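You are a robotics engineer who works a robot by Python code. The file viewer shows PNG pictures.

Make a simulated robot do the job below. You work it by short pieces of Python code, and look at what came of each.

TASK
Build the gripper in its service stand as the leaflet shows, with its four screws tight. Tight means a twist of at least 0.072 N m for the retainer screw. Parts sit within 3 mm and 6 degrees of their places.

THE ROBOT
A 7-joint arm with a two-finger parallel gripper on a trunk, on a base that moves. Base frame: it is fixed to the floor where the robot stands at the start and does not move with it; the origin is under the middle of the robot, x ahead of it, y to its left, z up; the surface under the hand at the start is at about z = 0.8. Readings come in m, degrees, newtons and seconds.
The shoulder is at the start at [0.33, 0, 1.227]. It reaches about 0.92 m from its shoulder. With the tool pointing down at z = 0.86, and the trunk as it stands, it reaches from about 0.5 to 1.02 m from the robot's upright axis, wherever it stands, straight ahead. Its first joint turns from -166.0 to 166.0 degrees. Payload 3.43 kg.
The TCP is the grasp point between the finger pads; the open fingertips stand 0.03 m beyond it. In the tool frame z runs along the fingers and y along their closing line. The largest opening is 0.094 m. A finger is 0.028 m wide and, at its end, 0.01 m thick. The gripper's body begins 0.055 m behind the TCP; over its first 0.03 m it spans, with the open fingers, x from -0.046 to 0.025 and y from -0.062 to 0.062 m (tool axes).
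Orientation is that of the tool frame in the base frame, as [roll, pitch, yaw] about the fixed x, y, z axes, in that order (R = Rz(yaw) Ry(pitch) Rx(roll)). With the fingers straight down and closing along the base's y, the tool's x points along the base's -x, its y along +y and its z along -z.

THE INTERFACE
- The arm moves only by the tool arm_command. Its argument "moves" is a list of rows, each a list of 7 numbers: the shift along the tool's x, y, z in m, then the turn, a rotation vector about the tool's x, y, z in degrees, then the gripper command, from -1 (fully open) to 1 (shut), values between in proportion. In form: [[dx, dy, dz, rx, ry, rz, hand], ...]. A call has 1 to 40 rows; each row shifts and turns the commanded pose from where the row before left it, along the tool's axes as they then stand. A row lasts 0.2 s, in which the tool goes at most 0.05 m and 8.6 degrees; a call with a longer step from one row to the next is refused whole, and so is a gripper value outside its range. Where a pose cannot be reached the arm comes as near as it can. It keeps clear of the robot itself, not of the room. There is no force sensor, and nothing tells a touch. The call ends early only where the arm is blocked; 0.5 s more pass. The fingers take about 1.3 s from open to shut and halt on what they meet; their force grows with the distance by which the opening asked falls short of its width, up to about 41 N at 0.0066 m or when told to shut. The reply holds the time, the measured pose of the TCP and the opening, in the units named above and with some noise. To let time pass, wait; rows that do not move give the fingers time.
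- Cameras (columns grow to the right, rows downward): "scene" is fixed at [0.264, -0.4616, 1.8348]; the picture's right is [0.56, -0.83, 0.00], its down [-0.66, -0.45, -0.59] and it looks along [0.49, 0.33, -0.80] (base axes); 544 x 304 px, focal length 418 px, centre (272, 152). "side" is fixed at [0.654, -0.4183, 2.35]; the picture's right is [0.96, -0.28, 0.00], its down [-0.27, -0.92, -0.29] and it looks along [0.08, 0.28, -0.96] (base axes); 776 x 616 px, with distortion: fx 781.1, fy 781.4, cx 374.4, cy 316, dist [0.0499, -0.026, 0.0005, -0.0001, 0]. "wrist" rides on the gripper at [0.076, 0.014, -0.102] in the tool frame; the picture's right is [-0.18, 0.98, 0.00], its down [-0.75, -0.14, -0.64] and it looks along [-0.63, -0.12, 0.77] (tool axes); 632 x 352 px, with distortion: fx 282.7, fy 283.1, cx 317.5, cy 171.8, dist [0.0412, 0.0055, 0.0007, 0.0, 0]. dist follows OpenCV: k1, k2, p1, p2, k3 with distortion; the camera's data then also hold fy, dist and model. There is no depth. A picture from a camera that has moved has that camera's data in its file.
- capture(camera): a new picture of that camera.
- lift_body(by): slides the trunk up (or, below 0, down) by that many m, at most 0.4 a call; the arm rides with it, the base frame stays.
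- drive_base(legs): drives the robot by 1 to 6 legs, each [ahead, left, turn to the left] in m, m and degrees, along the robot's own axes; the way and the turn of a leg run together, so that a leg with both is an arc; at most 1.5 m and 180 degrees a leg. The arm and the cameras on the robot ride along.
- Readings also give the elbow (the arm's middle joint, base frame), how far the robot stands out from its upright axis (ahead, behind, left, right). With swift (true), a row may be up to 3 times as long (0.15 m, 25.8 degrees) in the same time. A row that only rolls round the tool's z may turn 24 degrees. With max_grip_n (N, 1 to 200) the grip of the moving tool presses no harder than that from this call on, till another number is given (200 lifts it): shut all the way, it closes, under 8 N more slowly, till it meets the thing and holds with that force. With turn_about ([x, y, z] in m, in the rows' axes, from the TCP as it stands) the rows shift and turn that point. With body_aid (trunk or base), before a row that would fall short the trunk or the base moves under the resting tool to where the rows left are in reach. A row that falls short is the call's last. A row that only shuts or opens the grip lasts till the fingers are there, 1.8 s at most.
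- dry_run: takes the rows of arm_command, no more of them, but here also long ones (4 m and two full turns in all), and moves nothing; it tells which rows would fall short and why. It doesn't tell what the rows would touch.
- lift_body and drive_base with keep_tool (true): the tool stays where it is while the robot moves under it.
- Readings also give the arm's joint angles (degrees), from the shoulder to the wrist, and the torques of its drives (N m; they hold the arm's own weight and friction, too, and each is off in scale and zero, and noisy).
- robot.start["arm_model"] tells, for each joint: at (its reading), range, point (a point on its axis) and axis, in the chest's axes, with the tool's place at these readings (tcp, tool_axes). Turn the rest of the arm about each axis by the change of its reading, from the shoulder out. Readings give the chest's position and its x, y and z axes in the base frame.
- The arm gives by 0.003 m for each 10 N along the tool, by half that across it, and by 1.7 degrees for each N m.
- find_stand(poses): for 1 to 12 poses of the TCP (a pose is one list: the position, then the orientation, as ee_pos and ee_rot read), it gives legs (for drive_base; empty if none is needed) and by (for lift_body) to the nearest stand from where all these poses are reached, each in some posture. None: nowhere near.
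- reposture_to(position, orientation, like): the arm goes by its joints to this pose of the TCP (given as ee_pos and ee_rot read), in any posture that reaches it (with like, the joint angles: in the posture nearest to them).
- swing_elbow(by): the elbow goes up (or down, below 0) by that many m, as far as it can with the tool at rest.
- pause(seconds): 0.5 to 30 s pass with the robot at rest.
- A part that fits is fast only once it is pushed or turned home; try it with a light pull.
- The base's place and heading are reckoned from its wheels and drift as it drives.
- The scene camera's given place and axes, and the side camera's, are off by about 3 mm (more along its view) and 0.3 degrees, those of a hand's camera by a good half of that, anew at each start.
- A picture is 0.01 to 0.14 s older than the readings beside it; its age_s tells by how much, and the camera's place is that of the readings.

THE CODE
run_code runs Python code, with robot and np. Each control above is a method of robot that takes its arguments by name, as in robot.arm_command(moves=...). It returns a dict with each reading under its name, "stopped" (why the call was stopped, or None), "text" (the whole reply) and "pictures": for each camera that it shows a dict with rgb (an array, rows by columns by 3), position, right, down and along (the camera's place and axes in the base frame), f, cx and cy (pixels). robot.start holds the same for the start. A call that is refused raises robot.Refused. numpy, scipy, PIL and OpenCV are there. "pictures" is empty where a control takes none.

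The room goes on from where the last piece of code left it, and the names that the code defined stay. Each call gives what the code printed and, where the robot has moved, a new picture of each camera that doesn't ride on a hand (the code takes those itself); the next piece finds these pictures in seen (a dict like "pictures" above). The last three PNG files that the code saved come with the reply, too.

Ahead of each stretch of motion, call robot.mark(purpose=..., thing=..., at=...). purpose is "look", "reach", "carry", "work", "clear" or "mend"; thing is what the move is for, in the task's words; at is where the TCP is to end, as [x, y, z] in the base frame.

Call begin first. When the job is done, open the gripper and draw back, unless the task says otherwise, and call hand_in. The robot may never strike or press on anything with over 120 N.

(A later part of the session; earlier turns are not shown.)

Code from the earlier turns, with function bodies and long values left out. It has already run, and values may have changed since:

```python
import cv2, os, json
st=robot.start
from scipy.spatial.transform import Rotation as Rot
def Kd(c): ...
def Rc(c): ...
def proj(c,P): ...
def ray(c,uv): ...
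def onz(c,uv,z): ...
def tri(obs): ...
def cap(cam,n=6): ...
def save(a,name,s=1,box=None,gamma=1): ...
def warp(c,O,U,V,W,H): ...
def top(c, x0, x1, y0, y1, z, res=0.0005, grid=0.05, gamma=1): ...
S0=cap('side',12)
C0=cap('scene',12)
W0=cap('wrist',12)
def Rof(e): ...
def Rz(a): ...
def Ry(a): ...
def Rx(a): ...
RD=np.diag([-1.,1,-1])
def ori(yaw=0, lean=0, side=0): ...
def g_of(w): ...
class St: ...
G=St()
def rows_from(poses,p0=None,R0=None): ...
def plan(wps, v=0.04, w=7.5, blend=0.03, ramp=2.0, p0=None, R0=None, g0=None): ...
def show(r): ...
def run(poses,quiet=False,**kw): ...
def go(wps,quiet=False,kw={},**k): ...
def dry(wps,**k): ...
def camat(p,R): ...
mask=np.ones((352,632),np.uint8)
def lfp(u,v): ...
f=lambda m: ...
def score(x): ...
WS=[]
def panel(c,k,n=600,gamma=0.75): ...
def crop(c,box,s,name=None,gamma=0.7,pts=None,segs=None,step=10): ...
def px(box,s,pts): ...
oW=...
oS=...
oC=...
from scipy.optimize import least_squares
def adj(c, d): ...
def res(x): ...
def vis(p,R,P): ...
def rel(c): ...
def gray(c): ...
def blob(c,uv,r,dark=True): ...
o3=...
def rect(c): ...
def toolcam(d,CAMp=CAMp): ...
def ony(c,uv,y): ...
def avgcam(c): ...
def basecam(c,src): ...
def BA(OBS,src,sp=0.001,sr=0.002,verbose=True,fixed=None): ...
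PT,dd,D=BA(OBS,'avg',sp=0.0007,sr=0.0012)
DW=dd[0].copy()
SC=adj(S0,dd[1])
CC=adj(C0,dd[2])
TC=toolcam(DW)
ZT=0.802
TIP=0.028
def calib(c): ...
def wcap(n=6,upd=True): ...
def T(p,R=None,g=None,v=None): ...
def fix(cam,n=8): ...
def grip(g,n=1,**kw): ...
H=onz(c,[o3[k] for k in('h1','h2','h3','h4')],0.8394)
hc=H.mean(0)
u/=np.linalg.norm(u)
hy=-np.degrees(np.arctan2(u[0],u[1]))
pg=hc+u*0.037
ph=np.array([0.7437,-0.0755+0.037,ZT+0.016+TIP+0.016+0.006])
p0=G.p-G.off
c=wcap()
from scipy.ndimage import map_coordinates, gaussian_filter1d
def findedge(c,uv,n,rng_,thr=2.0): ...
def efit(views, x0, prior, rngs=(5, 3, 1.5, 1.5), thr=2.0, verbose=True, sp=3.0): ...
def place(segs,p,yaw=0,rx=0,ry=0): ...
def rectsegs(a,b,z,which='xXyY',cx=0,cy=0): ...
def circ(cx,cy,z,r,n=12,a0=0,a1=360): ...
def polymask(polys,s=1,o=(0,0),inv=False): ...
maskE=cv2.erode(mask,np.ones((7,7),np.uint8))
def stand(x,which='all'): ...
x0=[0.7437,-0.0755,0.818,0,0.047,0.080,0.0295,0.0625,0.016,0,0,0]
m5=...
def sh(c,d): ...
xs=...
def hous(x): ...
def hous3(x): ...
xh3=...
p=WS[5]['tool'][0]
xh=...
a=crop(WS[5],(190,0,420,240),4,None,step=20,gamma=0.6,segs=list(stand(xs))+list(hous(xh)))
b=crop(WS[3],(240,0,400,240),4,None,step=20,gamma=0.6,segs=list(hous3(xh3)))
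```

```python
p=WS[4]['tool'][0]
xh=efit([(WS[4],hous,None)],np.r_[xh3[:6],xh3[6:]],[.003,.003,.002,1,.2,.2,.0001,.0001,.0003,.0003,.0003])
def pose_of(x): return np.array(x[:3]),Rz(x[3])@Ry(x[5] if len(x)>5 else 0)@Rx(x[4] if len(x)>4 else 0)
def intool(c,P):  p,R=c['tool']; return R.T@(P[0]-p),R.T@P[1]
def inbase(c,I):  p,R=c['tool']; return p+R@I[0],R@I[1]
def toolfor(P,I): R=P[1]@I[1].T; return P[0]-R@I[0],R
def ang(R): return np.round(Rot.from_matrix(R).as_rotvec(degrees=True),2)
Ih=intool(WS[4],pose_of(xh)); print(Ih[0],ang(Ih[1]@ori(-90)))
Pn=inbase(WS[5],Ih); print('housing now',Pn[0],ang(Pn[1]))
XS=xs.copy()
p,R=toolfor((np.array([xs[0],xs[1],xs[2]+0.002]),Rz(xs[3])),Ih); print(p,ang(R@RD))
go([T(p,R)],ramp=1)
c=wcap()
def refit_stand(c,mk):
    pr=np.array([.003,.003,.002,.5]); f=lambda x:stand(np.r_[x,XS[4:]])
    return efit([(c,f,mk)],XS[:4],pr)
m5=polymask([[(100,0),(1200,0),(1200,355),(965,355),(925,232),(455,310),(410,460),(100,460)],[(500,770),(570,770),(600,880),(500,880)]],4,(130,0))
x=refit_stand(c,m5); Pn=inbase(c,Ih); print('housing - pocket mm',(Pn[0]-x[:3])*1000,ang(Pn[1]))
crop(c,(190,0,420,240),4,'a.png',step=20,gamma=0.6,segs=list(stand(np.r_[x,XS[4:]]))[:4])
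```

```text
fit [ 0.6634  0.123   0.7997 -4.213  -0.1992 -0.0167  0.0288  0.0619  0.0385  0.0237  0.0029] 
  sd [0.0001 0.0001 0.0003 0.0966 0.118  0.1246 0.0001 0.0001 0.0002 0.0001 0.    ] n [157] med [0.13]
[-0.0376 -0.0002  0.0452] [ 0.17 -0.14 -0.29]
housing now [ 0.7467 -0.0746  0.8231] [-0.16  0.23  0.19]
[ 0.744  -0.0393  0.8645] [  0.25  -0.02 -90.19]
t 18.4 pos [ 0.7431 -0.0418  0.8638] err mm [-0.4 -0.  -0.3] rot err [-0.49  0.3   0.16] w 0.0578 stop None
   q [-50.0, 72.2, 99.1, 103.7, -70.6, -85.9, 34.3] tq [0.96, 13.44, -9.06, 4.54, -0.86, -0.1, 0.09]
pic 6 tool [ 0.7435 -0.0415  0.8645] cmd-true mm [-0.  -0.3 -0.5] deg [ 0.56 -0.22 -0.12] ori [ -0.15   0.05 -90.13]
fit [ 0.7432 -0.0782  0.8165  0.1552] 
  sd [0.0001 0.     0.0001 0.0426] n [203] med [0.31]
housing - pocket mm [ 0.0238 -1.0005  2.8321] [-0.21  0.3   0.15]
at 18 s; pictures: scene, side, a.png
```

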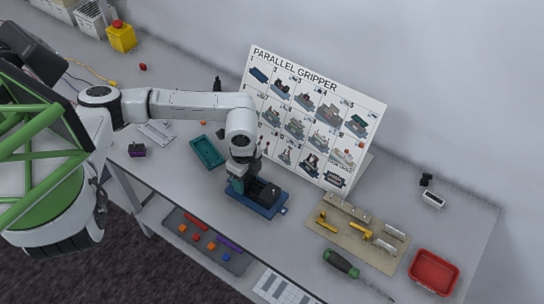

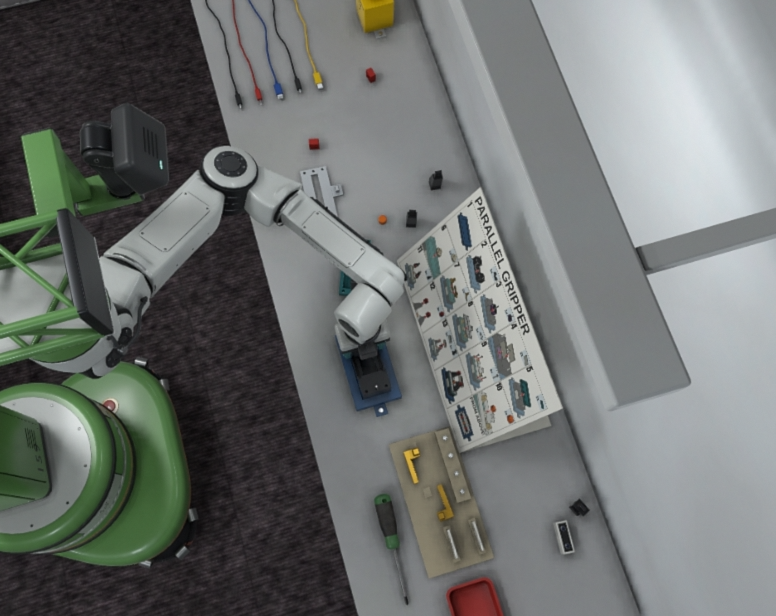

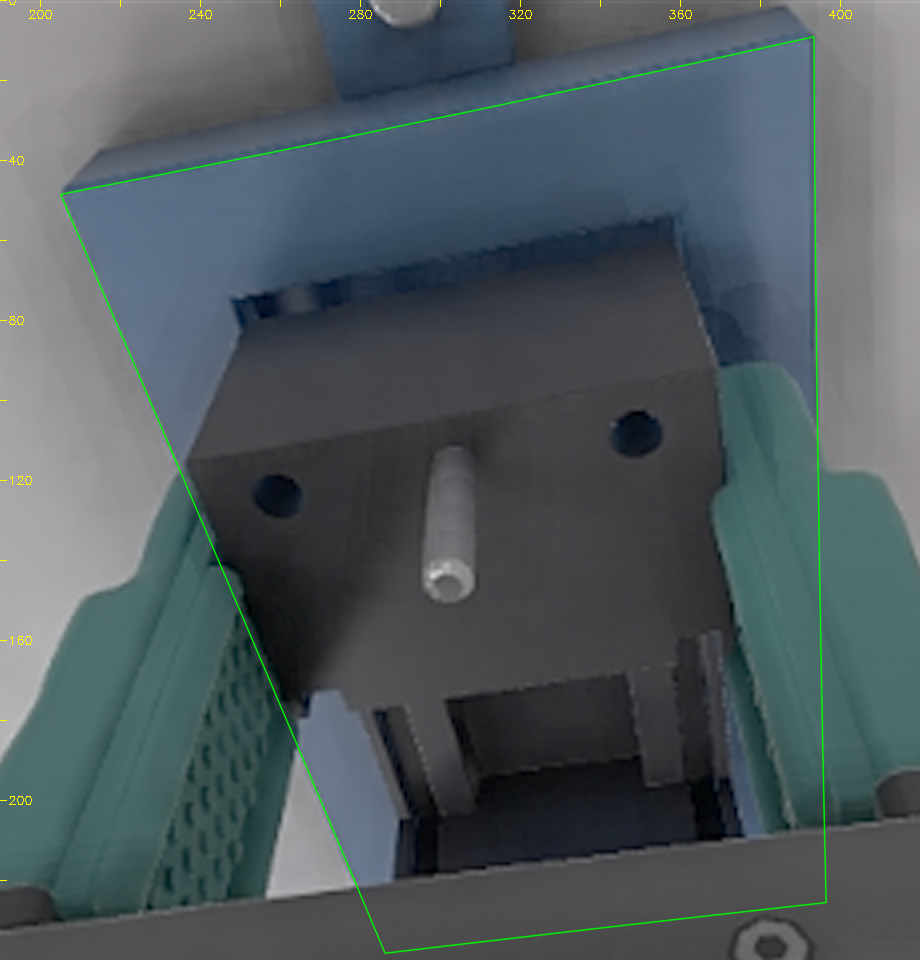

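```python
def rel(d,g=None,R=None,v=0.01,ramp=1,**k): return go([(G.p+np.array(d),G.R if R is None else R@G.R,g)],v=v,ramp=ramp,**k)
go([(G.p+[0,0.0008,-0.0015],None,1,0.002),(G.p+[0,0.0008,-0.0105],None,1,0.004)],ramp=1)
c=wcap()
x=refit_stand(c,m5); Pn=inbase(c,Ih); print('housing - pocket mm',(Pn[0]-x[:3])*1000,ang(Pn[1]))
xh2=efit([(c,lambda x:hous(x)[3:],None)],np.r_[Pn[0],0,0,0,xh3[6:]],[.003,.003,.002,1,.5,.5,.0001,.0001,.0003,.0003,.0003])
a=crop(c,(190,0,420,240),4,None,step=20,gamma=0.6,segs=list(stand(np.r_[x,XS[4:]]))[:4])
b=crop(fix('scene'),(210,130,306,226),10)
save(np.hstack([a,b]),'a.png')
```

```text
t 19.6 pos [ 0.7436 -0.0407  0.8538] err mm [0.1 0.3 0.2] rot err [-0.49  0.2   0.16] w 0.0578 stop None
   q [-50.3, 71.3, 99.9, 103.1, -69.6, -85.2, 34.7] tq [1.49, 12.49, -7.39, 3.64, -0.62, -0.18, 0.09]
pic 7 tool [ 0.7443 -0.0402  0.8547] cmd-true mm [-0.8 -0.8 -1.2] deg [ 0.54 -0.13 -0.16] ori [ -0.07  -0.01 -90.1 ]
fit [ 0.7444 -0.0778  0.8166  0.2211] 
  sd [0.0001 0.     0.0001 0.0409] n [155] med [0.18]
housing - pocket mm [-0.427  -0.0799 -7.0282] [-0.19  0.2   0.19]
fit [ 0.7442 -0.0777  0.8096  0.2212 -0.1617 -0.0106  0.0289  0.0619  0.0386  0.0237  0.0028] 
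  sd [0.0004 0.0003 0.0005 0.1863 0.3563 0.3314 0.0001 0.0001 0.0003 0.0002 0.    ] n [99] med [0.14]
at 20 s; pictures: scene, side, a.png
```

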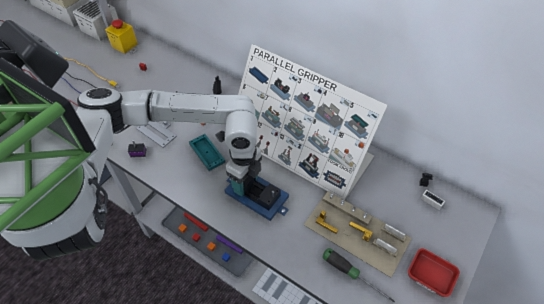

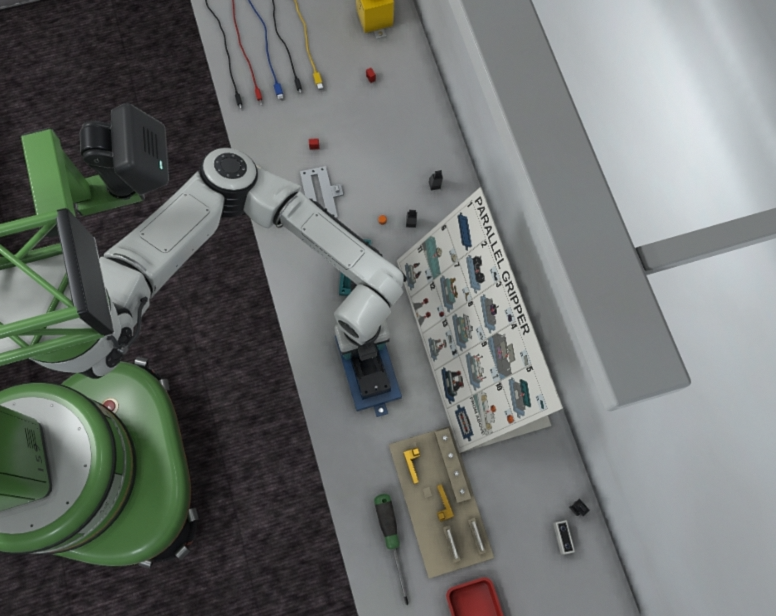

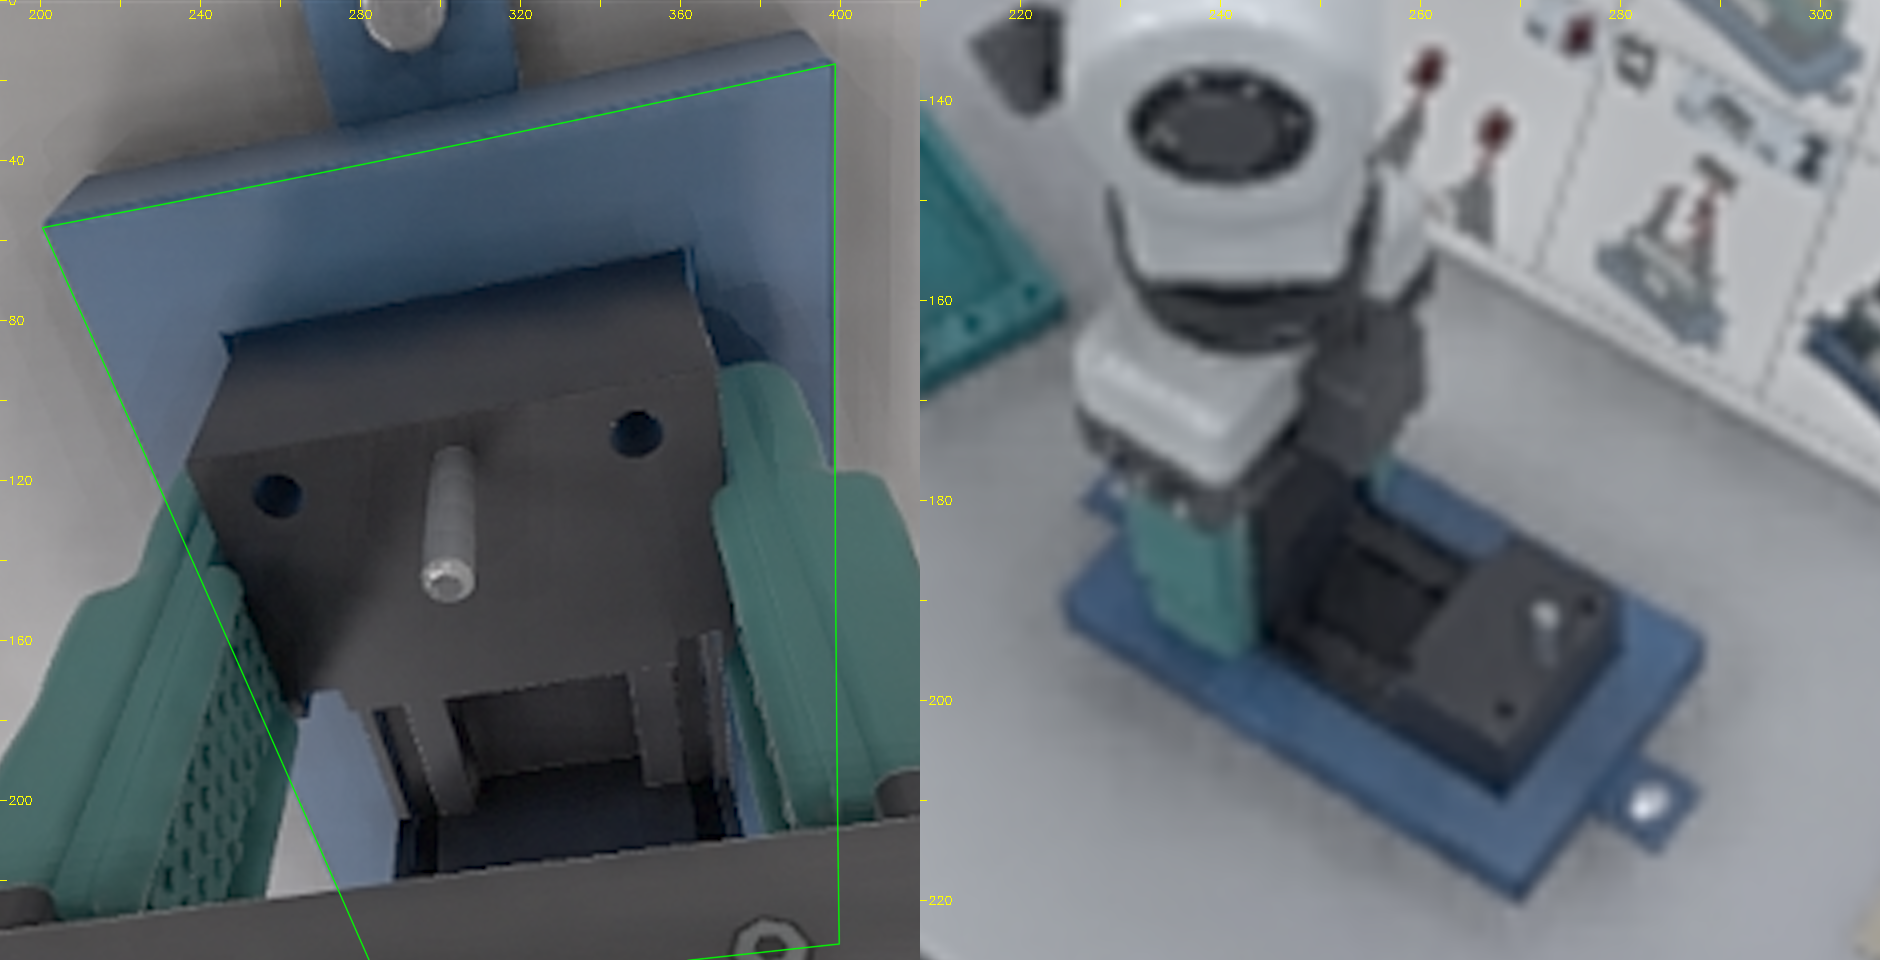

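```python
AM=st['arm_model']
def fk(q):
    R=np.eye(3);t=np.zeros(3);ax=[];pt=[]
    for i in range(7):
        a=np.array(AM['axis'][i]);a=a/np.linalg.norm(a);p=np.array(AM['point'][i])
        ax.append(R@a);pt.append(R@p+t)
        Q=Rot.from_rotvec(a*np.radians(q[i]-AM['at'][i])).as_matrix(); t=t+R@(p-Q@p); R=R@Q
    tcp=R@np.array(AM['tcp'])+t; ax=np.array(ax);pt=np.array(pt)
    return tcp,R@np.array(AM['tool_axes']).T,np.vstack([np.cross(ax,tcp-pt).T,ax.T]),pt
def force(r0,r1):
    J=fk(r1['joint angles'])[2]; dt=np.array(r1['joint torques'])-np.array(r0['joint torques']); w=1/np.array([.5,.5,.5,.3,.12,.1,.08])
    A=np.vstack([J.T*w[:,None],np.diag([0,0,0,1/.15,1/.15,1/.1])]); F=-np.linalg.lstsq(A,np.r_[dt*w,np.zeros(6)],rcond=None)[0]
    return np.round(F[:3],1)  # force on the hand
r0=G.log[-2][3]; print(force(r0,G.last))
r=rel([0,0,-0.0025],v=0.003); print(force(r0,r))
c=wcap()
x=refit_stand(c,m5); Pn=inbase(c,Ih); print('housing - pocket mm',(Pn[0]-x[:3])*1000,ang(Pn[1]))
xh2=efit([(c,lambda x:hous(x)[3:],None)],np.r_[Pn[0],0,0,0,xh3[6:]],[.003,.003,.002,1,.5,.5,.0001,.0001,.0003,.0003,.0003])
a=crop(W0,(335,0,410,70),12,None,gamma=0.6);b=crop(SC,(255,180,325,250),12,None,gamma=0.6)
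save(np.hstack([a,b]),'a.png')
```

```text
[-0.1  0.   4.9]
t 20.2 pos [ 0.7434 -0.0407  0.8537] err mm [-0.1  0.3  2.6] rot err [-0.49 -0.    0.26] w 0.0578 stop None
   q [-50.3, 71.3, 99.9, 103.3, -69.4, -85.1, 34.6] tq [1.43, 10.66, -5.37, 3.1, -0.58, 0.32, 0.13]
[-0.5  1.7 11.2]
pic 8 tool [ 0.7436 -0.0401  0.854 ] cmd-true mm [-0.1 -0.8 -2.9] deg [ 0.53  0.11 -0.19] ori [  0.13  -0.19 -90.06]
fit [ 0.7442 -0.0776  0.816   0.4375] 
  sd [0.0001 0.     0.0001 0.0529] n [161] med [0.32]
housing - pocket mm [-0.6046 -0.2009 -7.1913] [-0.18 -0.03  0.22]
fit [ 0.7438 -0.0777  0.8087  0.2696 -0.1279 -0.1736  0.0289  0.0619  0.0386  0.0237  0.0028] 
  sd [0.0004 0.0003 0.0005 0.1858 0.3557 0.3308 0.0001 0.0001 0.0003 0.0002 0.    ] n [99] med [0.13]
at 20 s; pictures: scene, side, a.png
```

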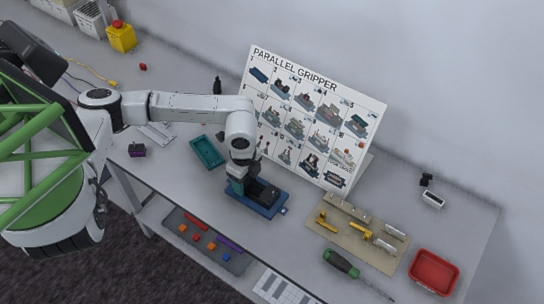

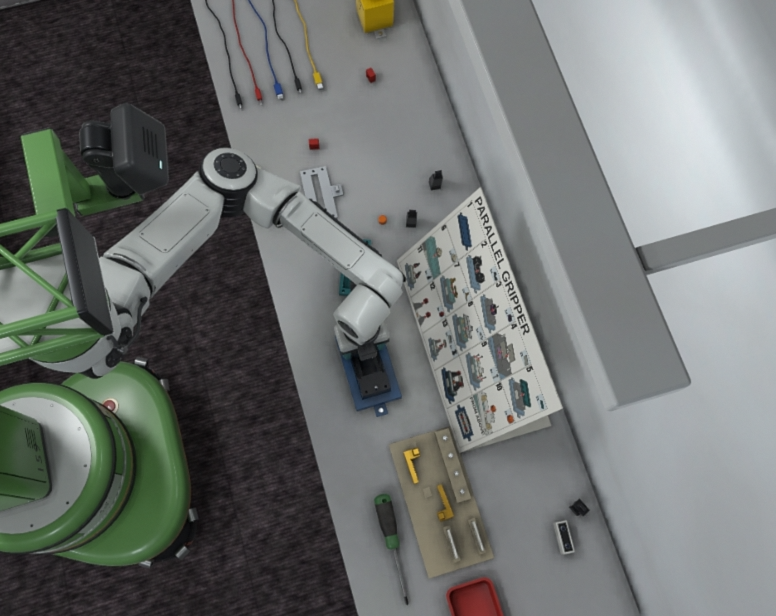

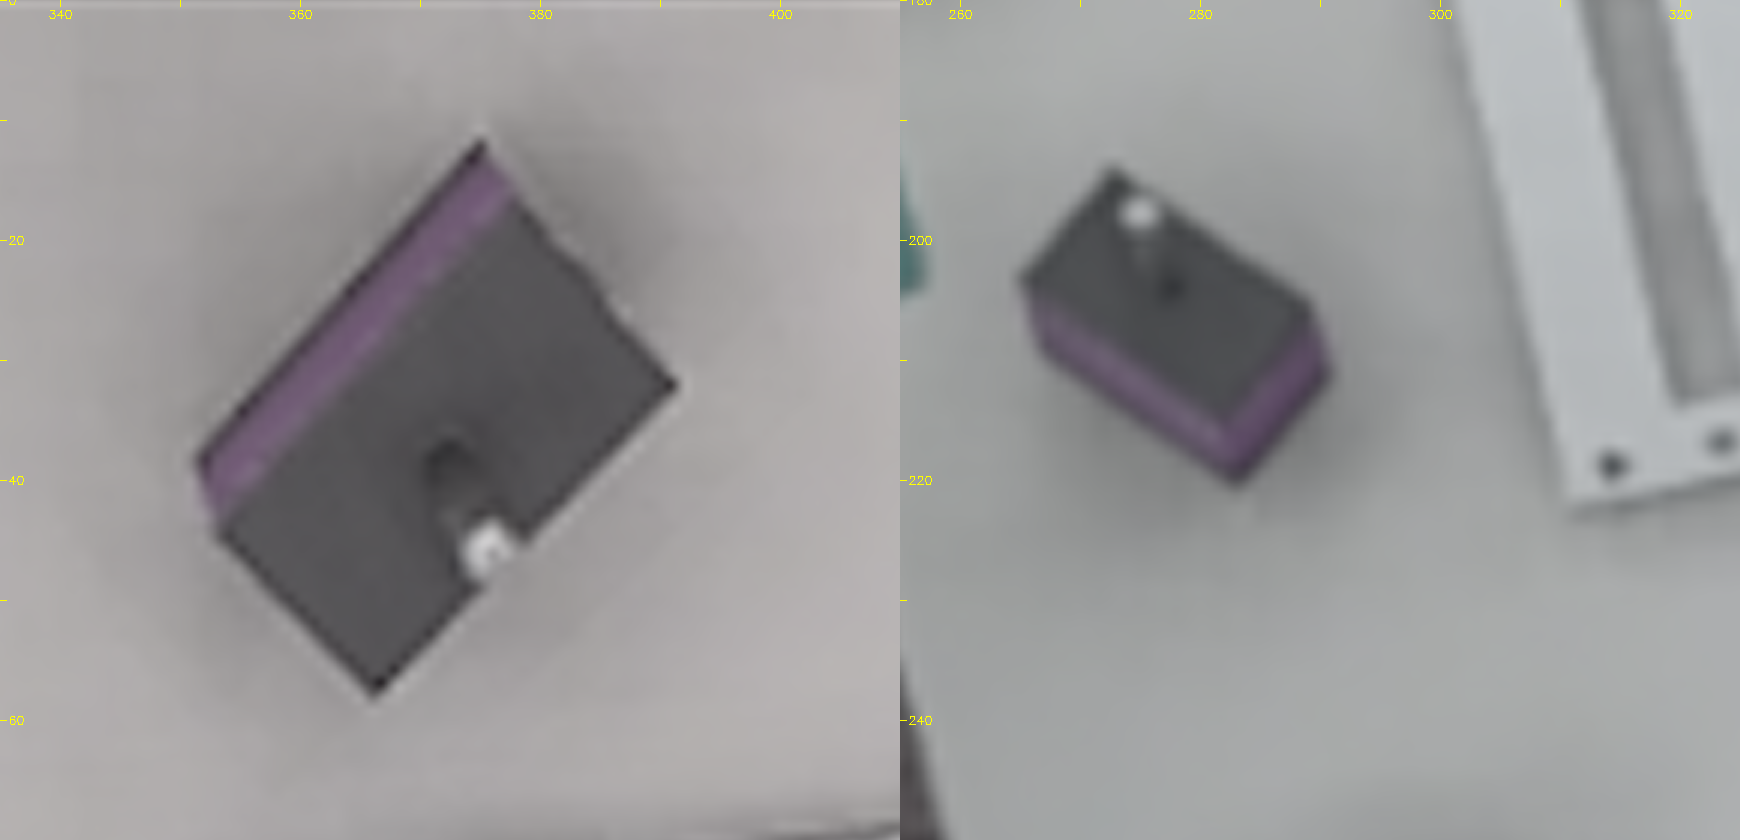

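```python
def boxvis(c,p,R,a,b,z0,z1,cx=0,cy=0,bottom=True):
    # edges of a box that face the camera
    e=R.T@(c['position']-p); S=[]
    fx={1:e[0]>cx+a,-1:e[0]<cx-a};fy={1:e[1]>cy+b,-1:e[1]<cy-b}
    S+=rectsegs(a,b,z1,cx=cx,cy=cy)
    for s_ in(-1,1):
        if fx[s_] and bottom: S+=rectsegs(a,b,z0,'X' if s_>0 else 'x',cx,cy)
        if fy[s_] and bottom: S+=rectsegs(a,b,z0,'Y' if s_>0 else 'y',cx,cy)
        for t_ in(-1,1):
            if fx[s_]!=fy[t_]: S.append([(cx+s_*a,cy+t_*b,z0),(cx+s_*a,cy+t_*b,z1)])
    return S
def boxsil(c,p,R,a,b,z0,z1,cx=0,cy=0):
    e=R.T@(c['position']-p); S=[]
    fx={1:e[0]>cx+a,-1:e[0]<cx-a};fy={1:e[1]>cy+b,-1:e[1]<cy-b}
    for s_ in(-1,1):
        S+=rectsegs(a,b,z0 if fx[s_] else z1,'X' if s_>0 else 'x',cx,cy)
        S+=rectsegs(a,b,z0 if fy[s_] else z1,'Y' if s_>0 else 'y',cx,cy)
        for t_ in(-1,1):
            if fx[s_]!=fy[t_]: S.append([(cx+s_*a,cy+t_*b,z0),(cx+s_*a,cy+t_*b,z1)])
    return S
def boxf(c,xr,fn=boxsil):
    # x: x,y,z,yaw,a,b,h ; visibility is fixed at xr
    def f(x):
        S=np.array(fn(c,np.array(xr[:3]),Rz(xr[3]),xr[4],xr[5],0,xr[6]),float)
        return place(S*[x[4]/xr[4],x[5]/xr[5],x[6]/xr[6]],x[:3],x[3])
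    return f
Q=onz(W0,[[353,44.5],[366,58],[391.5,32],[378,17.5]],0.835);print(Q,Q.mean(0),np.linalg.norm(Q[1]-Q[0]),np.linalg.norm(Q[2]-Q[1]))
u=Q[2]-Q[1]; x0=[*Q.mean(0)[:2],0.801,np.degrees(np.arctan2(-u[0],u[1])),0.0145,0.023,0.034]
xm=efit([(c_,boxf(c_,x0),None) for c_ in(W0,SC,CC)],x0,[.003,.003,.001,3,.002,.002,.003],sp=1.5)
print(tri([(W0,oW['m']),(SC,oS['m']),(CC,oC['m'])]))
# housing frame views
def partview(c,P,z,ax,ay,res=0.0001,gamma=0.55,grid=0.005):
    p,R=P; W=int(2*ay/res);H=int(2*ax/res)
    im=warp(c,p+R@np.array([ax,ay,z]),-R[:,1]*res,-R[:,0]*res,W,H); im=(255*(im/255)**gamma).astype(np.uint8).copy()
    for x in np.arange(-int(ax/grid),int(ax/grid)+1)*grid:
        r=int(round((ax-x)/res)); cv2.putText(im,'%d'%round(x*1000),(2,r+4),0,0.4,(255,255,0),1)
        for y in np.arange(-int(ay/grid),int(ay/grid)+1)*grid: cv2.circle(im,(int(round((ay-y)/res)),r),1,(255,255,0),-1)
    for y in np.arange(-int(ay/grid),int(ay/grid)+1)*grid: cv2.putText(im,'%d'%round(y*1000),(int(round((ay-y)/res))-10,12),0,0.4,(255,255,0),1)
    return im
save(np.hstack([partview(WS[3],pose_of(xh3),0.0385,0.035,0.035,gamma=.4),crop(WS[3],(270,80,380,180),7,gamma=0.4)]),'a.png')
```

```text
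[[0.6604 0.2821 0.835 ]
 [0.6819 0.2986 0.835 ]
 [0.6545 0.3346 0.835 ]
 [0.6337 0.3174 0.835 ]] [0.6576 0.3082 0.835 ] 0.02711253262362594 0.04528338034281846
fit [ 0.6578  0.3083  0.8028 37.5354  0.0137  0.0225  0.0328] 
  sd [0.0001 0.0001 0.0005 0.299  0.0001 0.0001 0.0008] n [79, 50, 35] med [0.05, 0.08, 0.24]
(array([0.6577, 0.3086, 0.8674]), [array([ 0.03, -0.17]), array([0.15, 0.16]), array([-0.1 , -0.08])])
at 20 s; pictures: a.png
```

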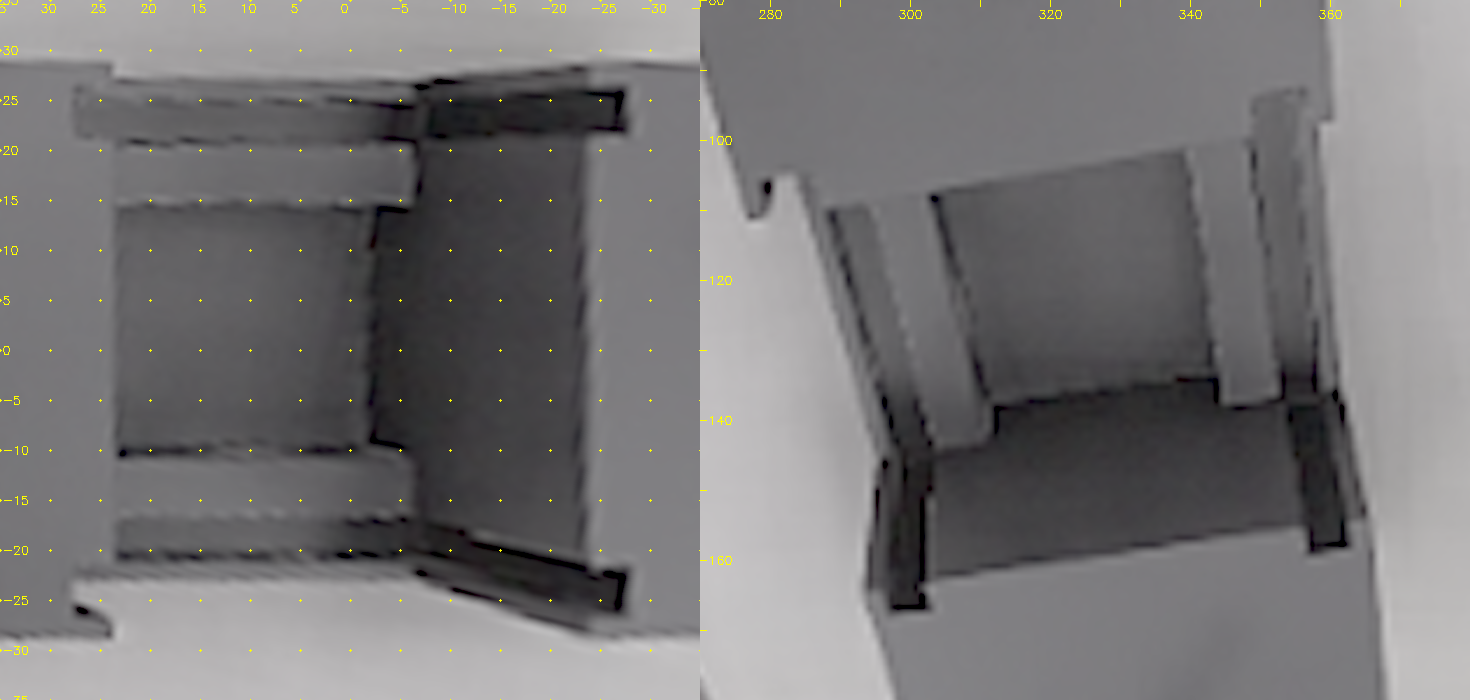

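```python
def release(w,up=0.0,n=3):
    g=g_of(w); return [(G.p+np.array([0,0,up*min(1,(i+1)/2)]),G.R.copy(),g) for i in range(n)]
def chain(pre,wps,**k):
    return pre+plan(wps,p0=pre[-1][0],R0=pre[-1][1],g0=pre[-1][2],**k)
G.off=np.array([0.,-0.001,-0.0005]); G.Roff=Rot.from_rotvec([0.4,-0.1,-0.1],degrees=True).as_matrix()
robot.mark(purpose='clear',thing='housing',at=[0.744,-0.035,0.92])
run(chain(release(0.072,0.0025,4),[(G.p+[0,0.003,0.065],None,None,0.03)]))
c=wcap()
def hous4(x):
    a,b,h=xh3[6:9]
    S=[[(-0.02,0.0237,h),(0.02,0.0237,h)],[(-0.02,-0.0237,h),(0.02,-0.0237,h)]]+rectsegs(a,b,h,'y')
    for sx in(-1,1):
        for sy in(-1,1): S+=circ(sx*0.02,sy*0.056,h,0.0029,8)+[[(sx*a,sy*b,h),(sx*a,sy*0.024,h)]]
    return place(S,x[:3],x[3])
def handmask(w,grow=3):
    # fingers at opening w, and the body
    m=np.ones((352,632),np.uint8)
    cv2.fillPoly(m,[np.array([(60,352),(82,315),(95,252),(112,230),(150,231),(428,203),(487,196),(512,180),(545,207),(545,295),(580,352)],np.int32)],0)
    for s_ in(-1,1):
        for (z0,t0,z1,t1) in((TIP,0.010,0.005,0.012),(0.005,0.018,-0.055,0.026)):
            P=[(sx*0.0145,s_*(w/2+d),z) for sx in(-1,1) for z,t in((z0,t0),(z1,t1)) for d in(-0.0005,t)]
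            cv2.fillConvexPoly(m,cv2.convexHull(np.round(proj(TC,P)).astype(np.int32)),0)
    return cv2.erode(m,np.ones((2*grow+1,2*grow+1),np.uint8))
XH=efit([(c,hous4,handmask(c['width']))],[0.744,-0.0777,0.809,0.2],[.003,.003,.002,1])
crop(c,(180,0,450,240),3.5,'a.png',step=20,gamma=0.6,segs=hous4(XH))
robot.mark(purpose='reach',thing='motor',at=[0.658,0.308,0.844])
go([T([0.668,0.28,0.935],ori(-55),g_of(0.06)),T([0.6578,0.3083,0.905],ori(-52.5),g_of(0.055),0.02)])
c=wcap()
xm2=efit([(c,boxf(c,xm),handmask(c['width']))],xm,[.003,.003,.001,3,.0005,.0005,.0005])
crop(c,(180,0,450,240),3.5,'b.png',step=20,gamma=0.6,segs=boxf(c,xm)(xm2))
```

```text
t 22.4 pos [ 0.7431 -0.0365  0.9156] err mm [-0.4  1.5 -0.5] rot err [-0.09  0.29  0.16] w 0.0717 stop None
   q [-50.4, 76.0, 94.9, 106.7, -75.1, -89.8, 33.1] tq [1.02, 13.58, -8.83, 3.7, -0.88, -0.23, 0.15]
pic 9 tool [ 0.7432 -0.0351  0.9159] cmd-true mm [ 0.3 -2.9  0.1] deg [ 0.11 -0.18 -0.14] ori [  0.23   0.36 -90.12]
fit [ 0.7431 -0.0761  0.809   0.2332] 
  sd [0.     0.0001 0.0001 0.0492] n [145] med [0.11]
t 25.6 pos [0.6549 0.3066 0.9046] err mm [-3.2  1.2 -0.5] rot err [-0.39  0.22 -0.16] w 0.0552 stop None
   q [-95.4, 77.9, 97.4, 99.0, -77.2, -84.8, 47.9] tq [1.08, 14.46, -8.65, 3.21, -0.9, -0.29, 0.14]
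pic 10 tool [0.6554 0.3074 0.9043] cmd-true mm [ 2.6 -2.   0.8] deg [ 0.38 -0.13  0.19] ori [ -0.22  -0.17 -52.84]
fit [ 0.6561  0.31    0.8026 37.5553  0.0136  0.0225  0.0327] 
  sd [0.0002 0.0004 0.0009 0.1634 0.0001 0.0002 0.0004] n [81] med [0.09]
at 26 s; pictures: scene, side, a.png, b.png
```

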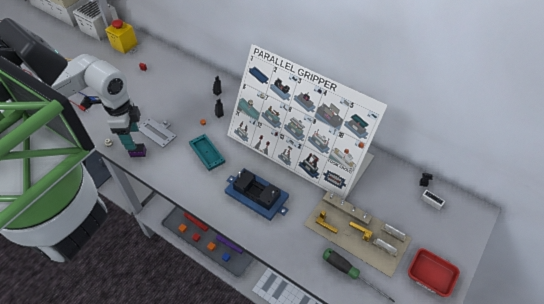

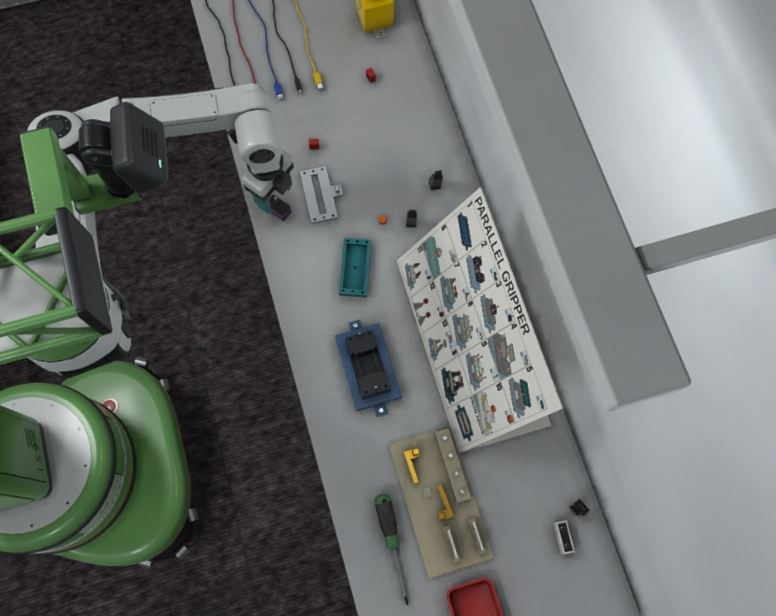

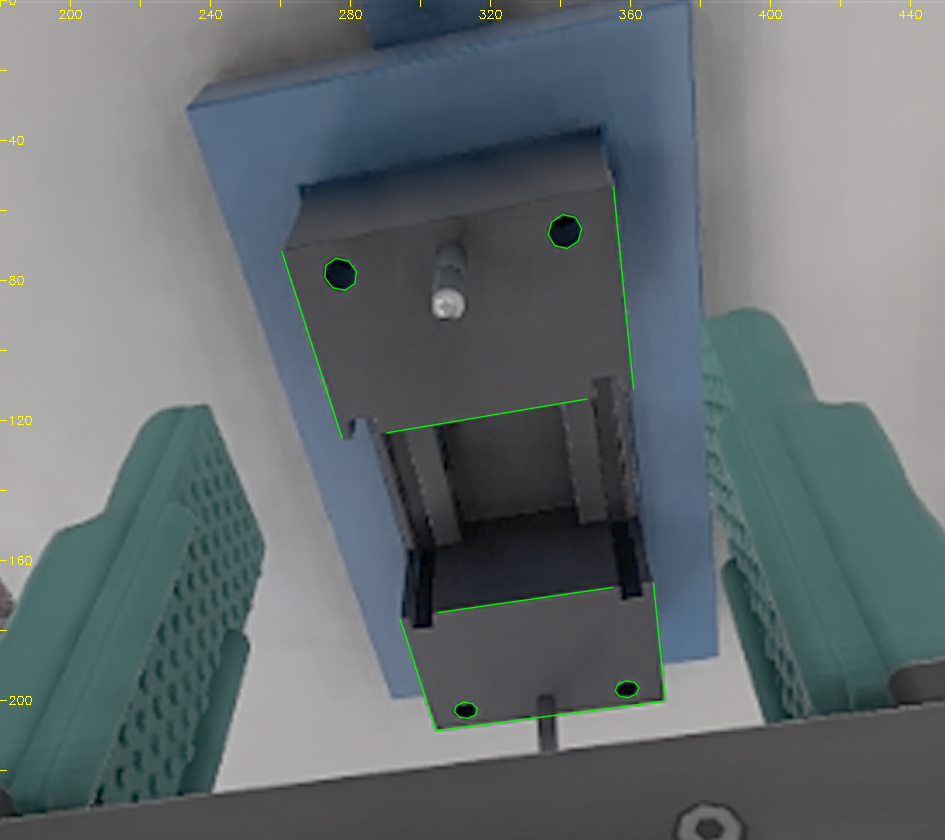

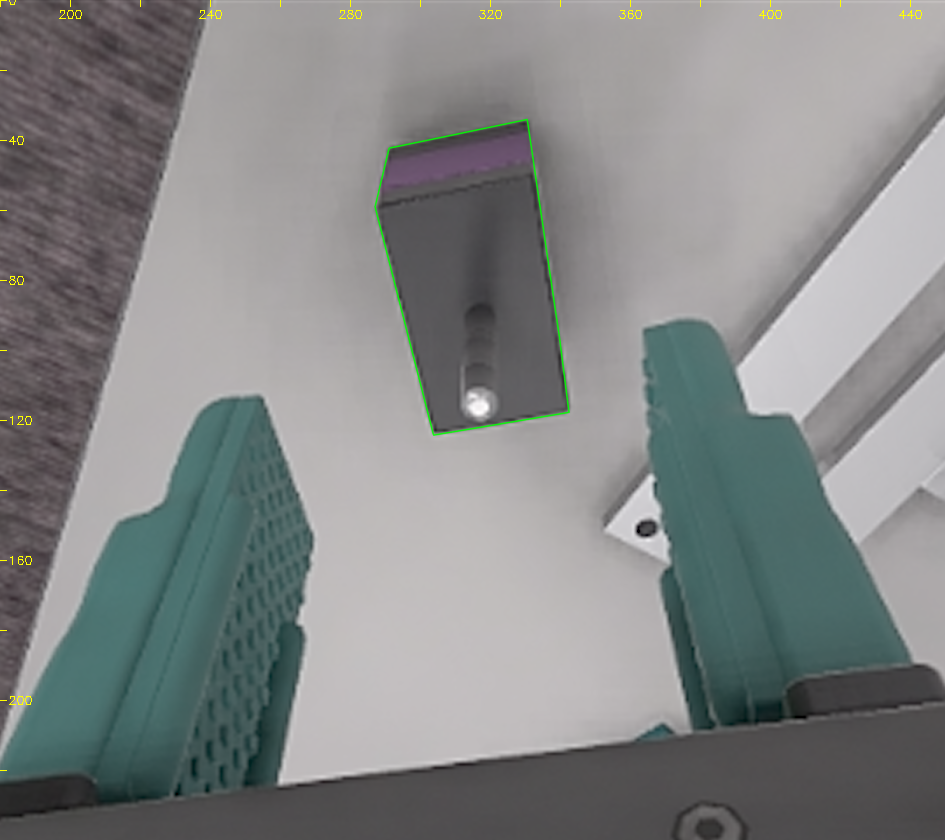

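```python
pg=np.array([xm2[0],xm2[1],xm2[2]+0.013+TIP])
go([T(pg,ori(-90+xm2[3]),g_of(0.042))],v=0.025,quiet=True)
grip(1)
c=wcap()
def tiltbox(c,xr,fn=boxsil,sel=None):
    S=np.array(fn(c,np.array(xr[:3]),Rz(xr[3]),*xr[6:8],0,xr[8]),float)
    if sel is not None: S=S[sel]
    return lambda x: place(S*(np.array(x[6:9])/xr[6:9]),x[:3],*x[3:6])
x0=np.r_[xm2[:4],0,0,xm2[4:]]
def motf(x):
    a,b,h=x[6:9]; S=rectsegs(a,b,0,'Y')+rectsegs(a,b,h,'y')+[[(a,b,0),(a,b,h)],[(-a,b,0),(-a,b,h)],[(a,b,h),(a,-b,h)],[(-a,b,h),(-a,-b,h)]]
    return place(S,x[:3],*x[3:6])
xm3=efit([(c,motf,None)],x0,[.003,.003,.0005,2,.2,.2,.0002,.0002,.0002])
Im=intool(c,pose_of(xm3));print(Im[0],ang(Im[1]@ori(-90)))
crop(c,(220,30,420,240),4,'a.png',step=20,gamma=0.6,segs=motf(xm3))
```

```text
t 28.1 pos [0.659  0.3081 0.8441] err mm [ 0.3  0.1 -0.3] rot err [-0.16  0.17  0.15] w 0.0273 stop None
   q [-94.7, 72.8, 101.1, 94.8, -71.5, -80.9, 48.9] tq [0.92, 14.03, -8.64, 3.6, -0.75, -0.16, 0.15]
pic 11 tool [0.6596 0.3085 0.8441] cmd-true mm [-0.9 -0.5  0.3] deg [ 0.21 -0.05 -0.09] ori [  0.19   0.01 -52.16]
fit [ 0.6567  0.3088  0.8022 31.4937  0.0531  0.0112  0.0133  0.0223  0.0327] 
  sd [0.0001 0.0003 0.0004 0.202  0.1956 0.1722 0.0001 0.0001 0.0002] n [78] med [0.64]
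[ 0.002  -0.0023  0.042 ] [ 0.16 -0.04  6.34]
at 28 s; pictures: scene, side, a.png
```

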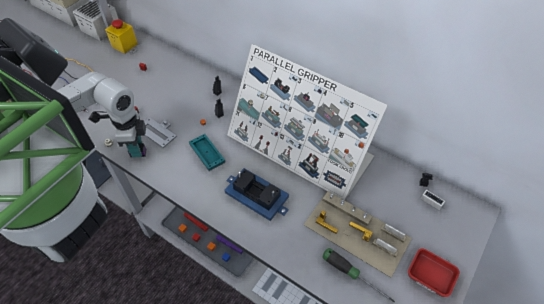

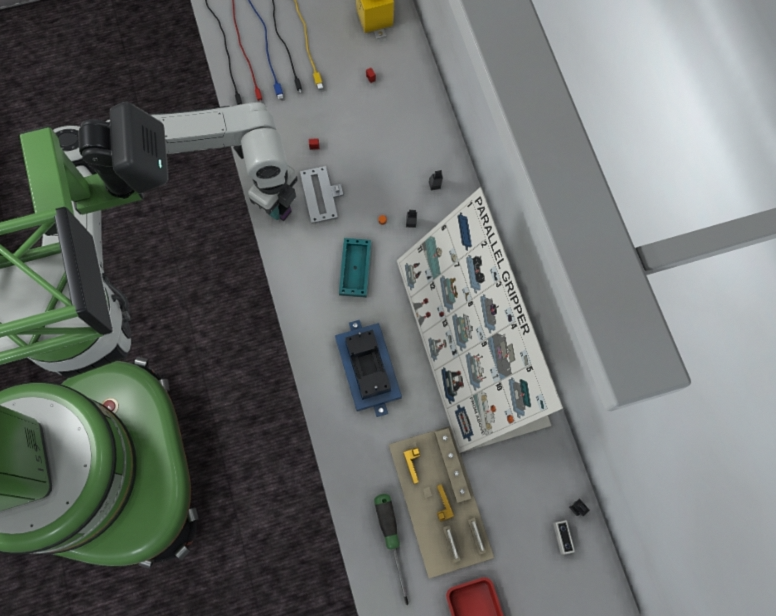

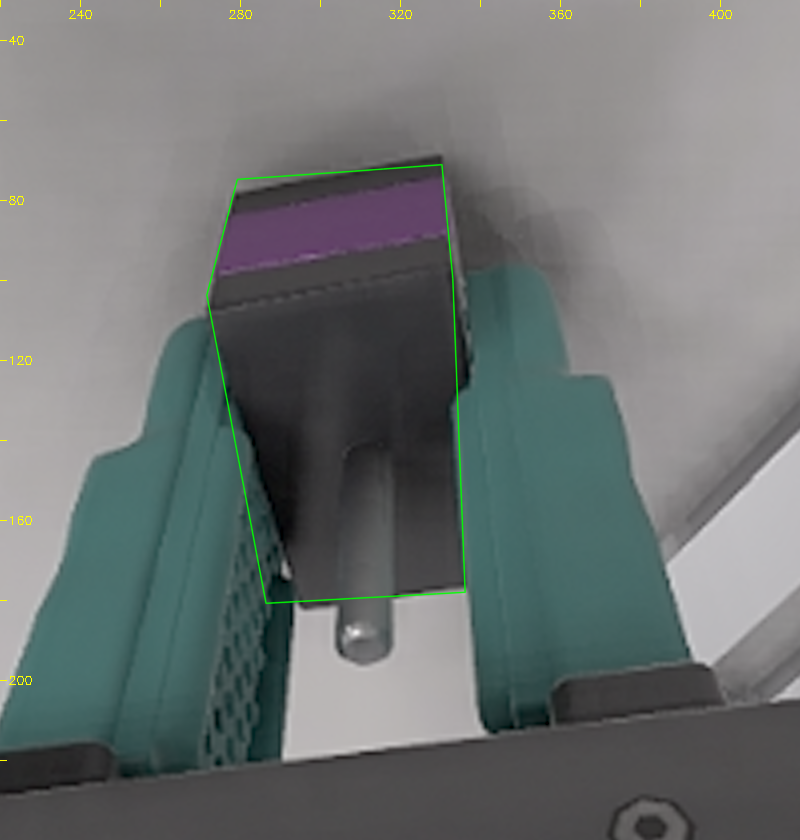

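```python
def handcam(c,R=ori(-90)):
    o=dict(c); o.update(adj(camat(np.zeros(3),R),DW)); o['tool']=(np.zeros(3),R); return o
def motf(x):
    a,b,h=x[6:9]; S=rectsegs(a,b,0,'Y')+rectsegs(a,b,h,'Y')+[[(-.011,-b,h),(-.004,-b,h)],[(.005,-b,h),(.011,-b,h)],[(a,b,0),(a,b,h*.7)],[(-a,b,0),(-a,b,h)]]
    return place(S,x[:3],*x[3:6])
hcm=handcam(c)
xm3=efit([(hcm,motf,None)],np.r_[0,0.001,-0.042,0,0,0,xm2[4:]],[.0005,.003,.001,.3,.2,.2,.0002,.0002,.0002],rngs=(3,2,1.5))
Im=intool(hcm,pose_of(xm3))
a=crop(hcm,(220,30,420,240),4,None,step=20,gamma=0.6,segs=motf(xm3))
OFFS=np.array([-0.0005,-0.0011,-0.0005]);ROFF=Rot.from_rotvec([0.35,-0.1,-0.1],degrees=True).as_matrix()
HC=np.array([0.7439,-0.0777,0.809]);HY=0.22;HT=HC[2]+0.0385
p0=G.p-OFFS; G.off=OFFS.copy();G.Roff=ROFF.copy()
p,R=toolfor((np.array([HC[0],HC[1],HT+0.005]),Rz(HY)),Im)
robot.mark(purpose='carry',thing='motor',at=[p[0],p[1],p[2]-0.038])
go([T(p0+[0.003,-0.005,0.05],None,1,0.03),T([0.725,0.03,0.935],ori(-85),1),T(p+[0,0.004,0.03],R,1,0.03),T(p,R,1,0.015)])
c=wcap()
def hous5(x):
    a,b,h=xh3[6:9]
    S=rectsegs(a,b,h,'Y')+[[(a,b,h*.4),(a,b,h)],[(-a,b,h*.4),(-a,b,h)]]
    for sx in(-1,1): S+=circ(sx*0.02,0.056,h,0.0029,8)+[[(sx*a,b,h),(sx*a,0.024,h)]]
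    return place(S,x[:3],x[3])
mm=handmask(c['width'])
x=efit([(c,hous5,mm)],np.r_[HC,HY],[.003,.003,.002,1])
Pn=inbase(c,Im); print('motor - housing',(Pn[0]-x[:3])*1000,ang(Pn[1]))
b=crop(c,(200,0,440,210),4,None,step=20,gamma=0.6,segs=hous5(x)); save(np.hstack([a,b]),'a.png')
```

```text
fit [ 0.0002  0.0018 -0.0416 -0.0185  0.1032  0.133   0.0139  0.0224  0.0327] 
  sd [0.0001 0.0003 0.0006 0.214  0.1433 0.183  0.0001 0.0001 0.0002] n [53] med [0.13]
t 31.8 pos [ 0.7425 -0.0801  0.8932] err mm [-0.6  0.5 -0.4] rot err [-0.25  0.03  0.16] w 0.0273 stop None
   q [-44.5, 72.8, 95.4, 104.6, -71.9, -89.2, 28.6] tq [1.43, 12.99, -8.73, 3.56, -0.83, -0.18, 0.13]
pic 12 tool [ 0.7435 -0.0798  0.8933] cmd-true mm [-0.3 -0.8  0.3] deg [ 0.31  0.03 -0.19] ori [  0.16  -0.25 -89.67]
fit [ 0.7434 -0.0771  0.809   0.3102] 
  sd [0.0001 0.0002 0.0002 0.2119] n [49] med [0.16]
motor - housing [ 0.4691 -0.9047 42.7248] [ 0.04 -0.13  0.31]
at 32 s; pictures: scene, side, a.png
```

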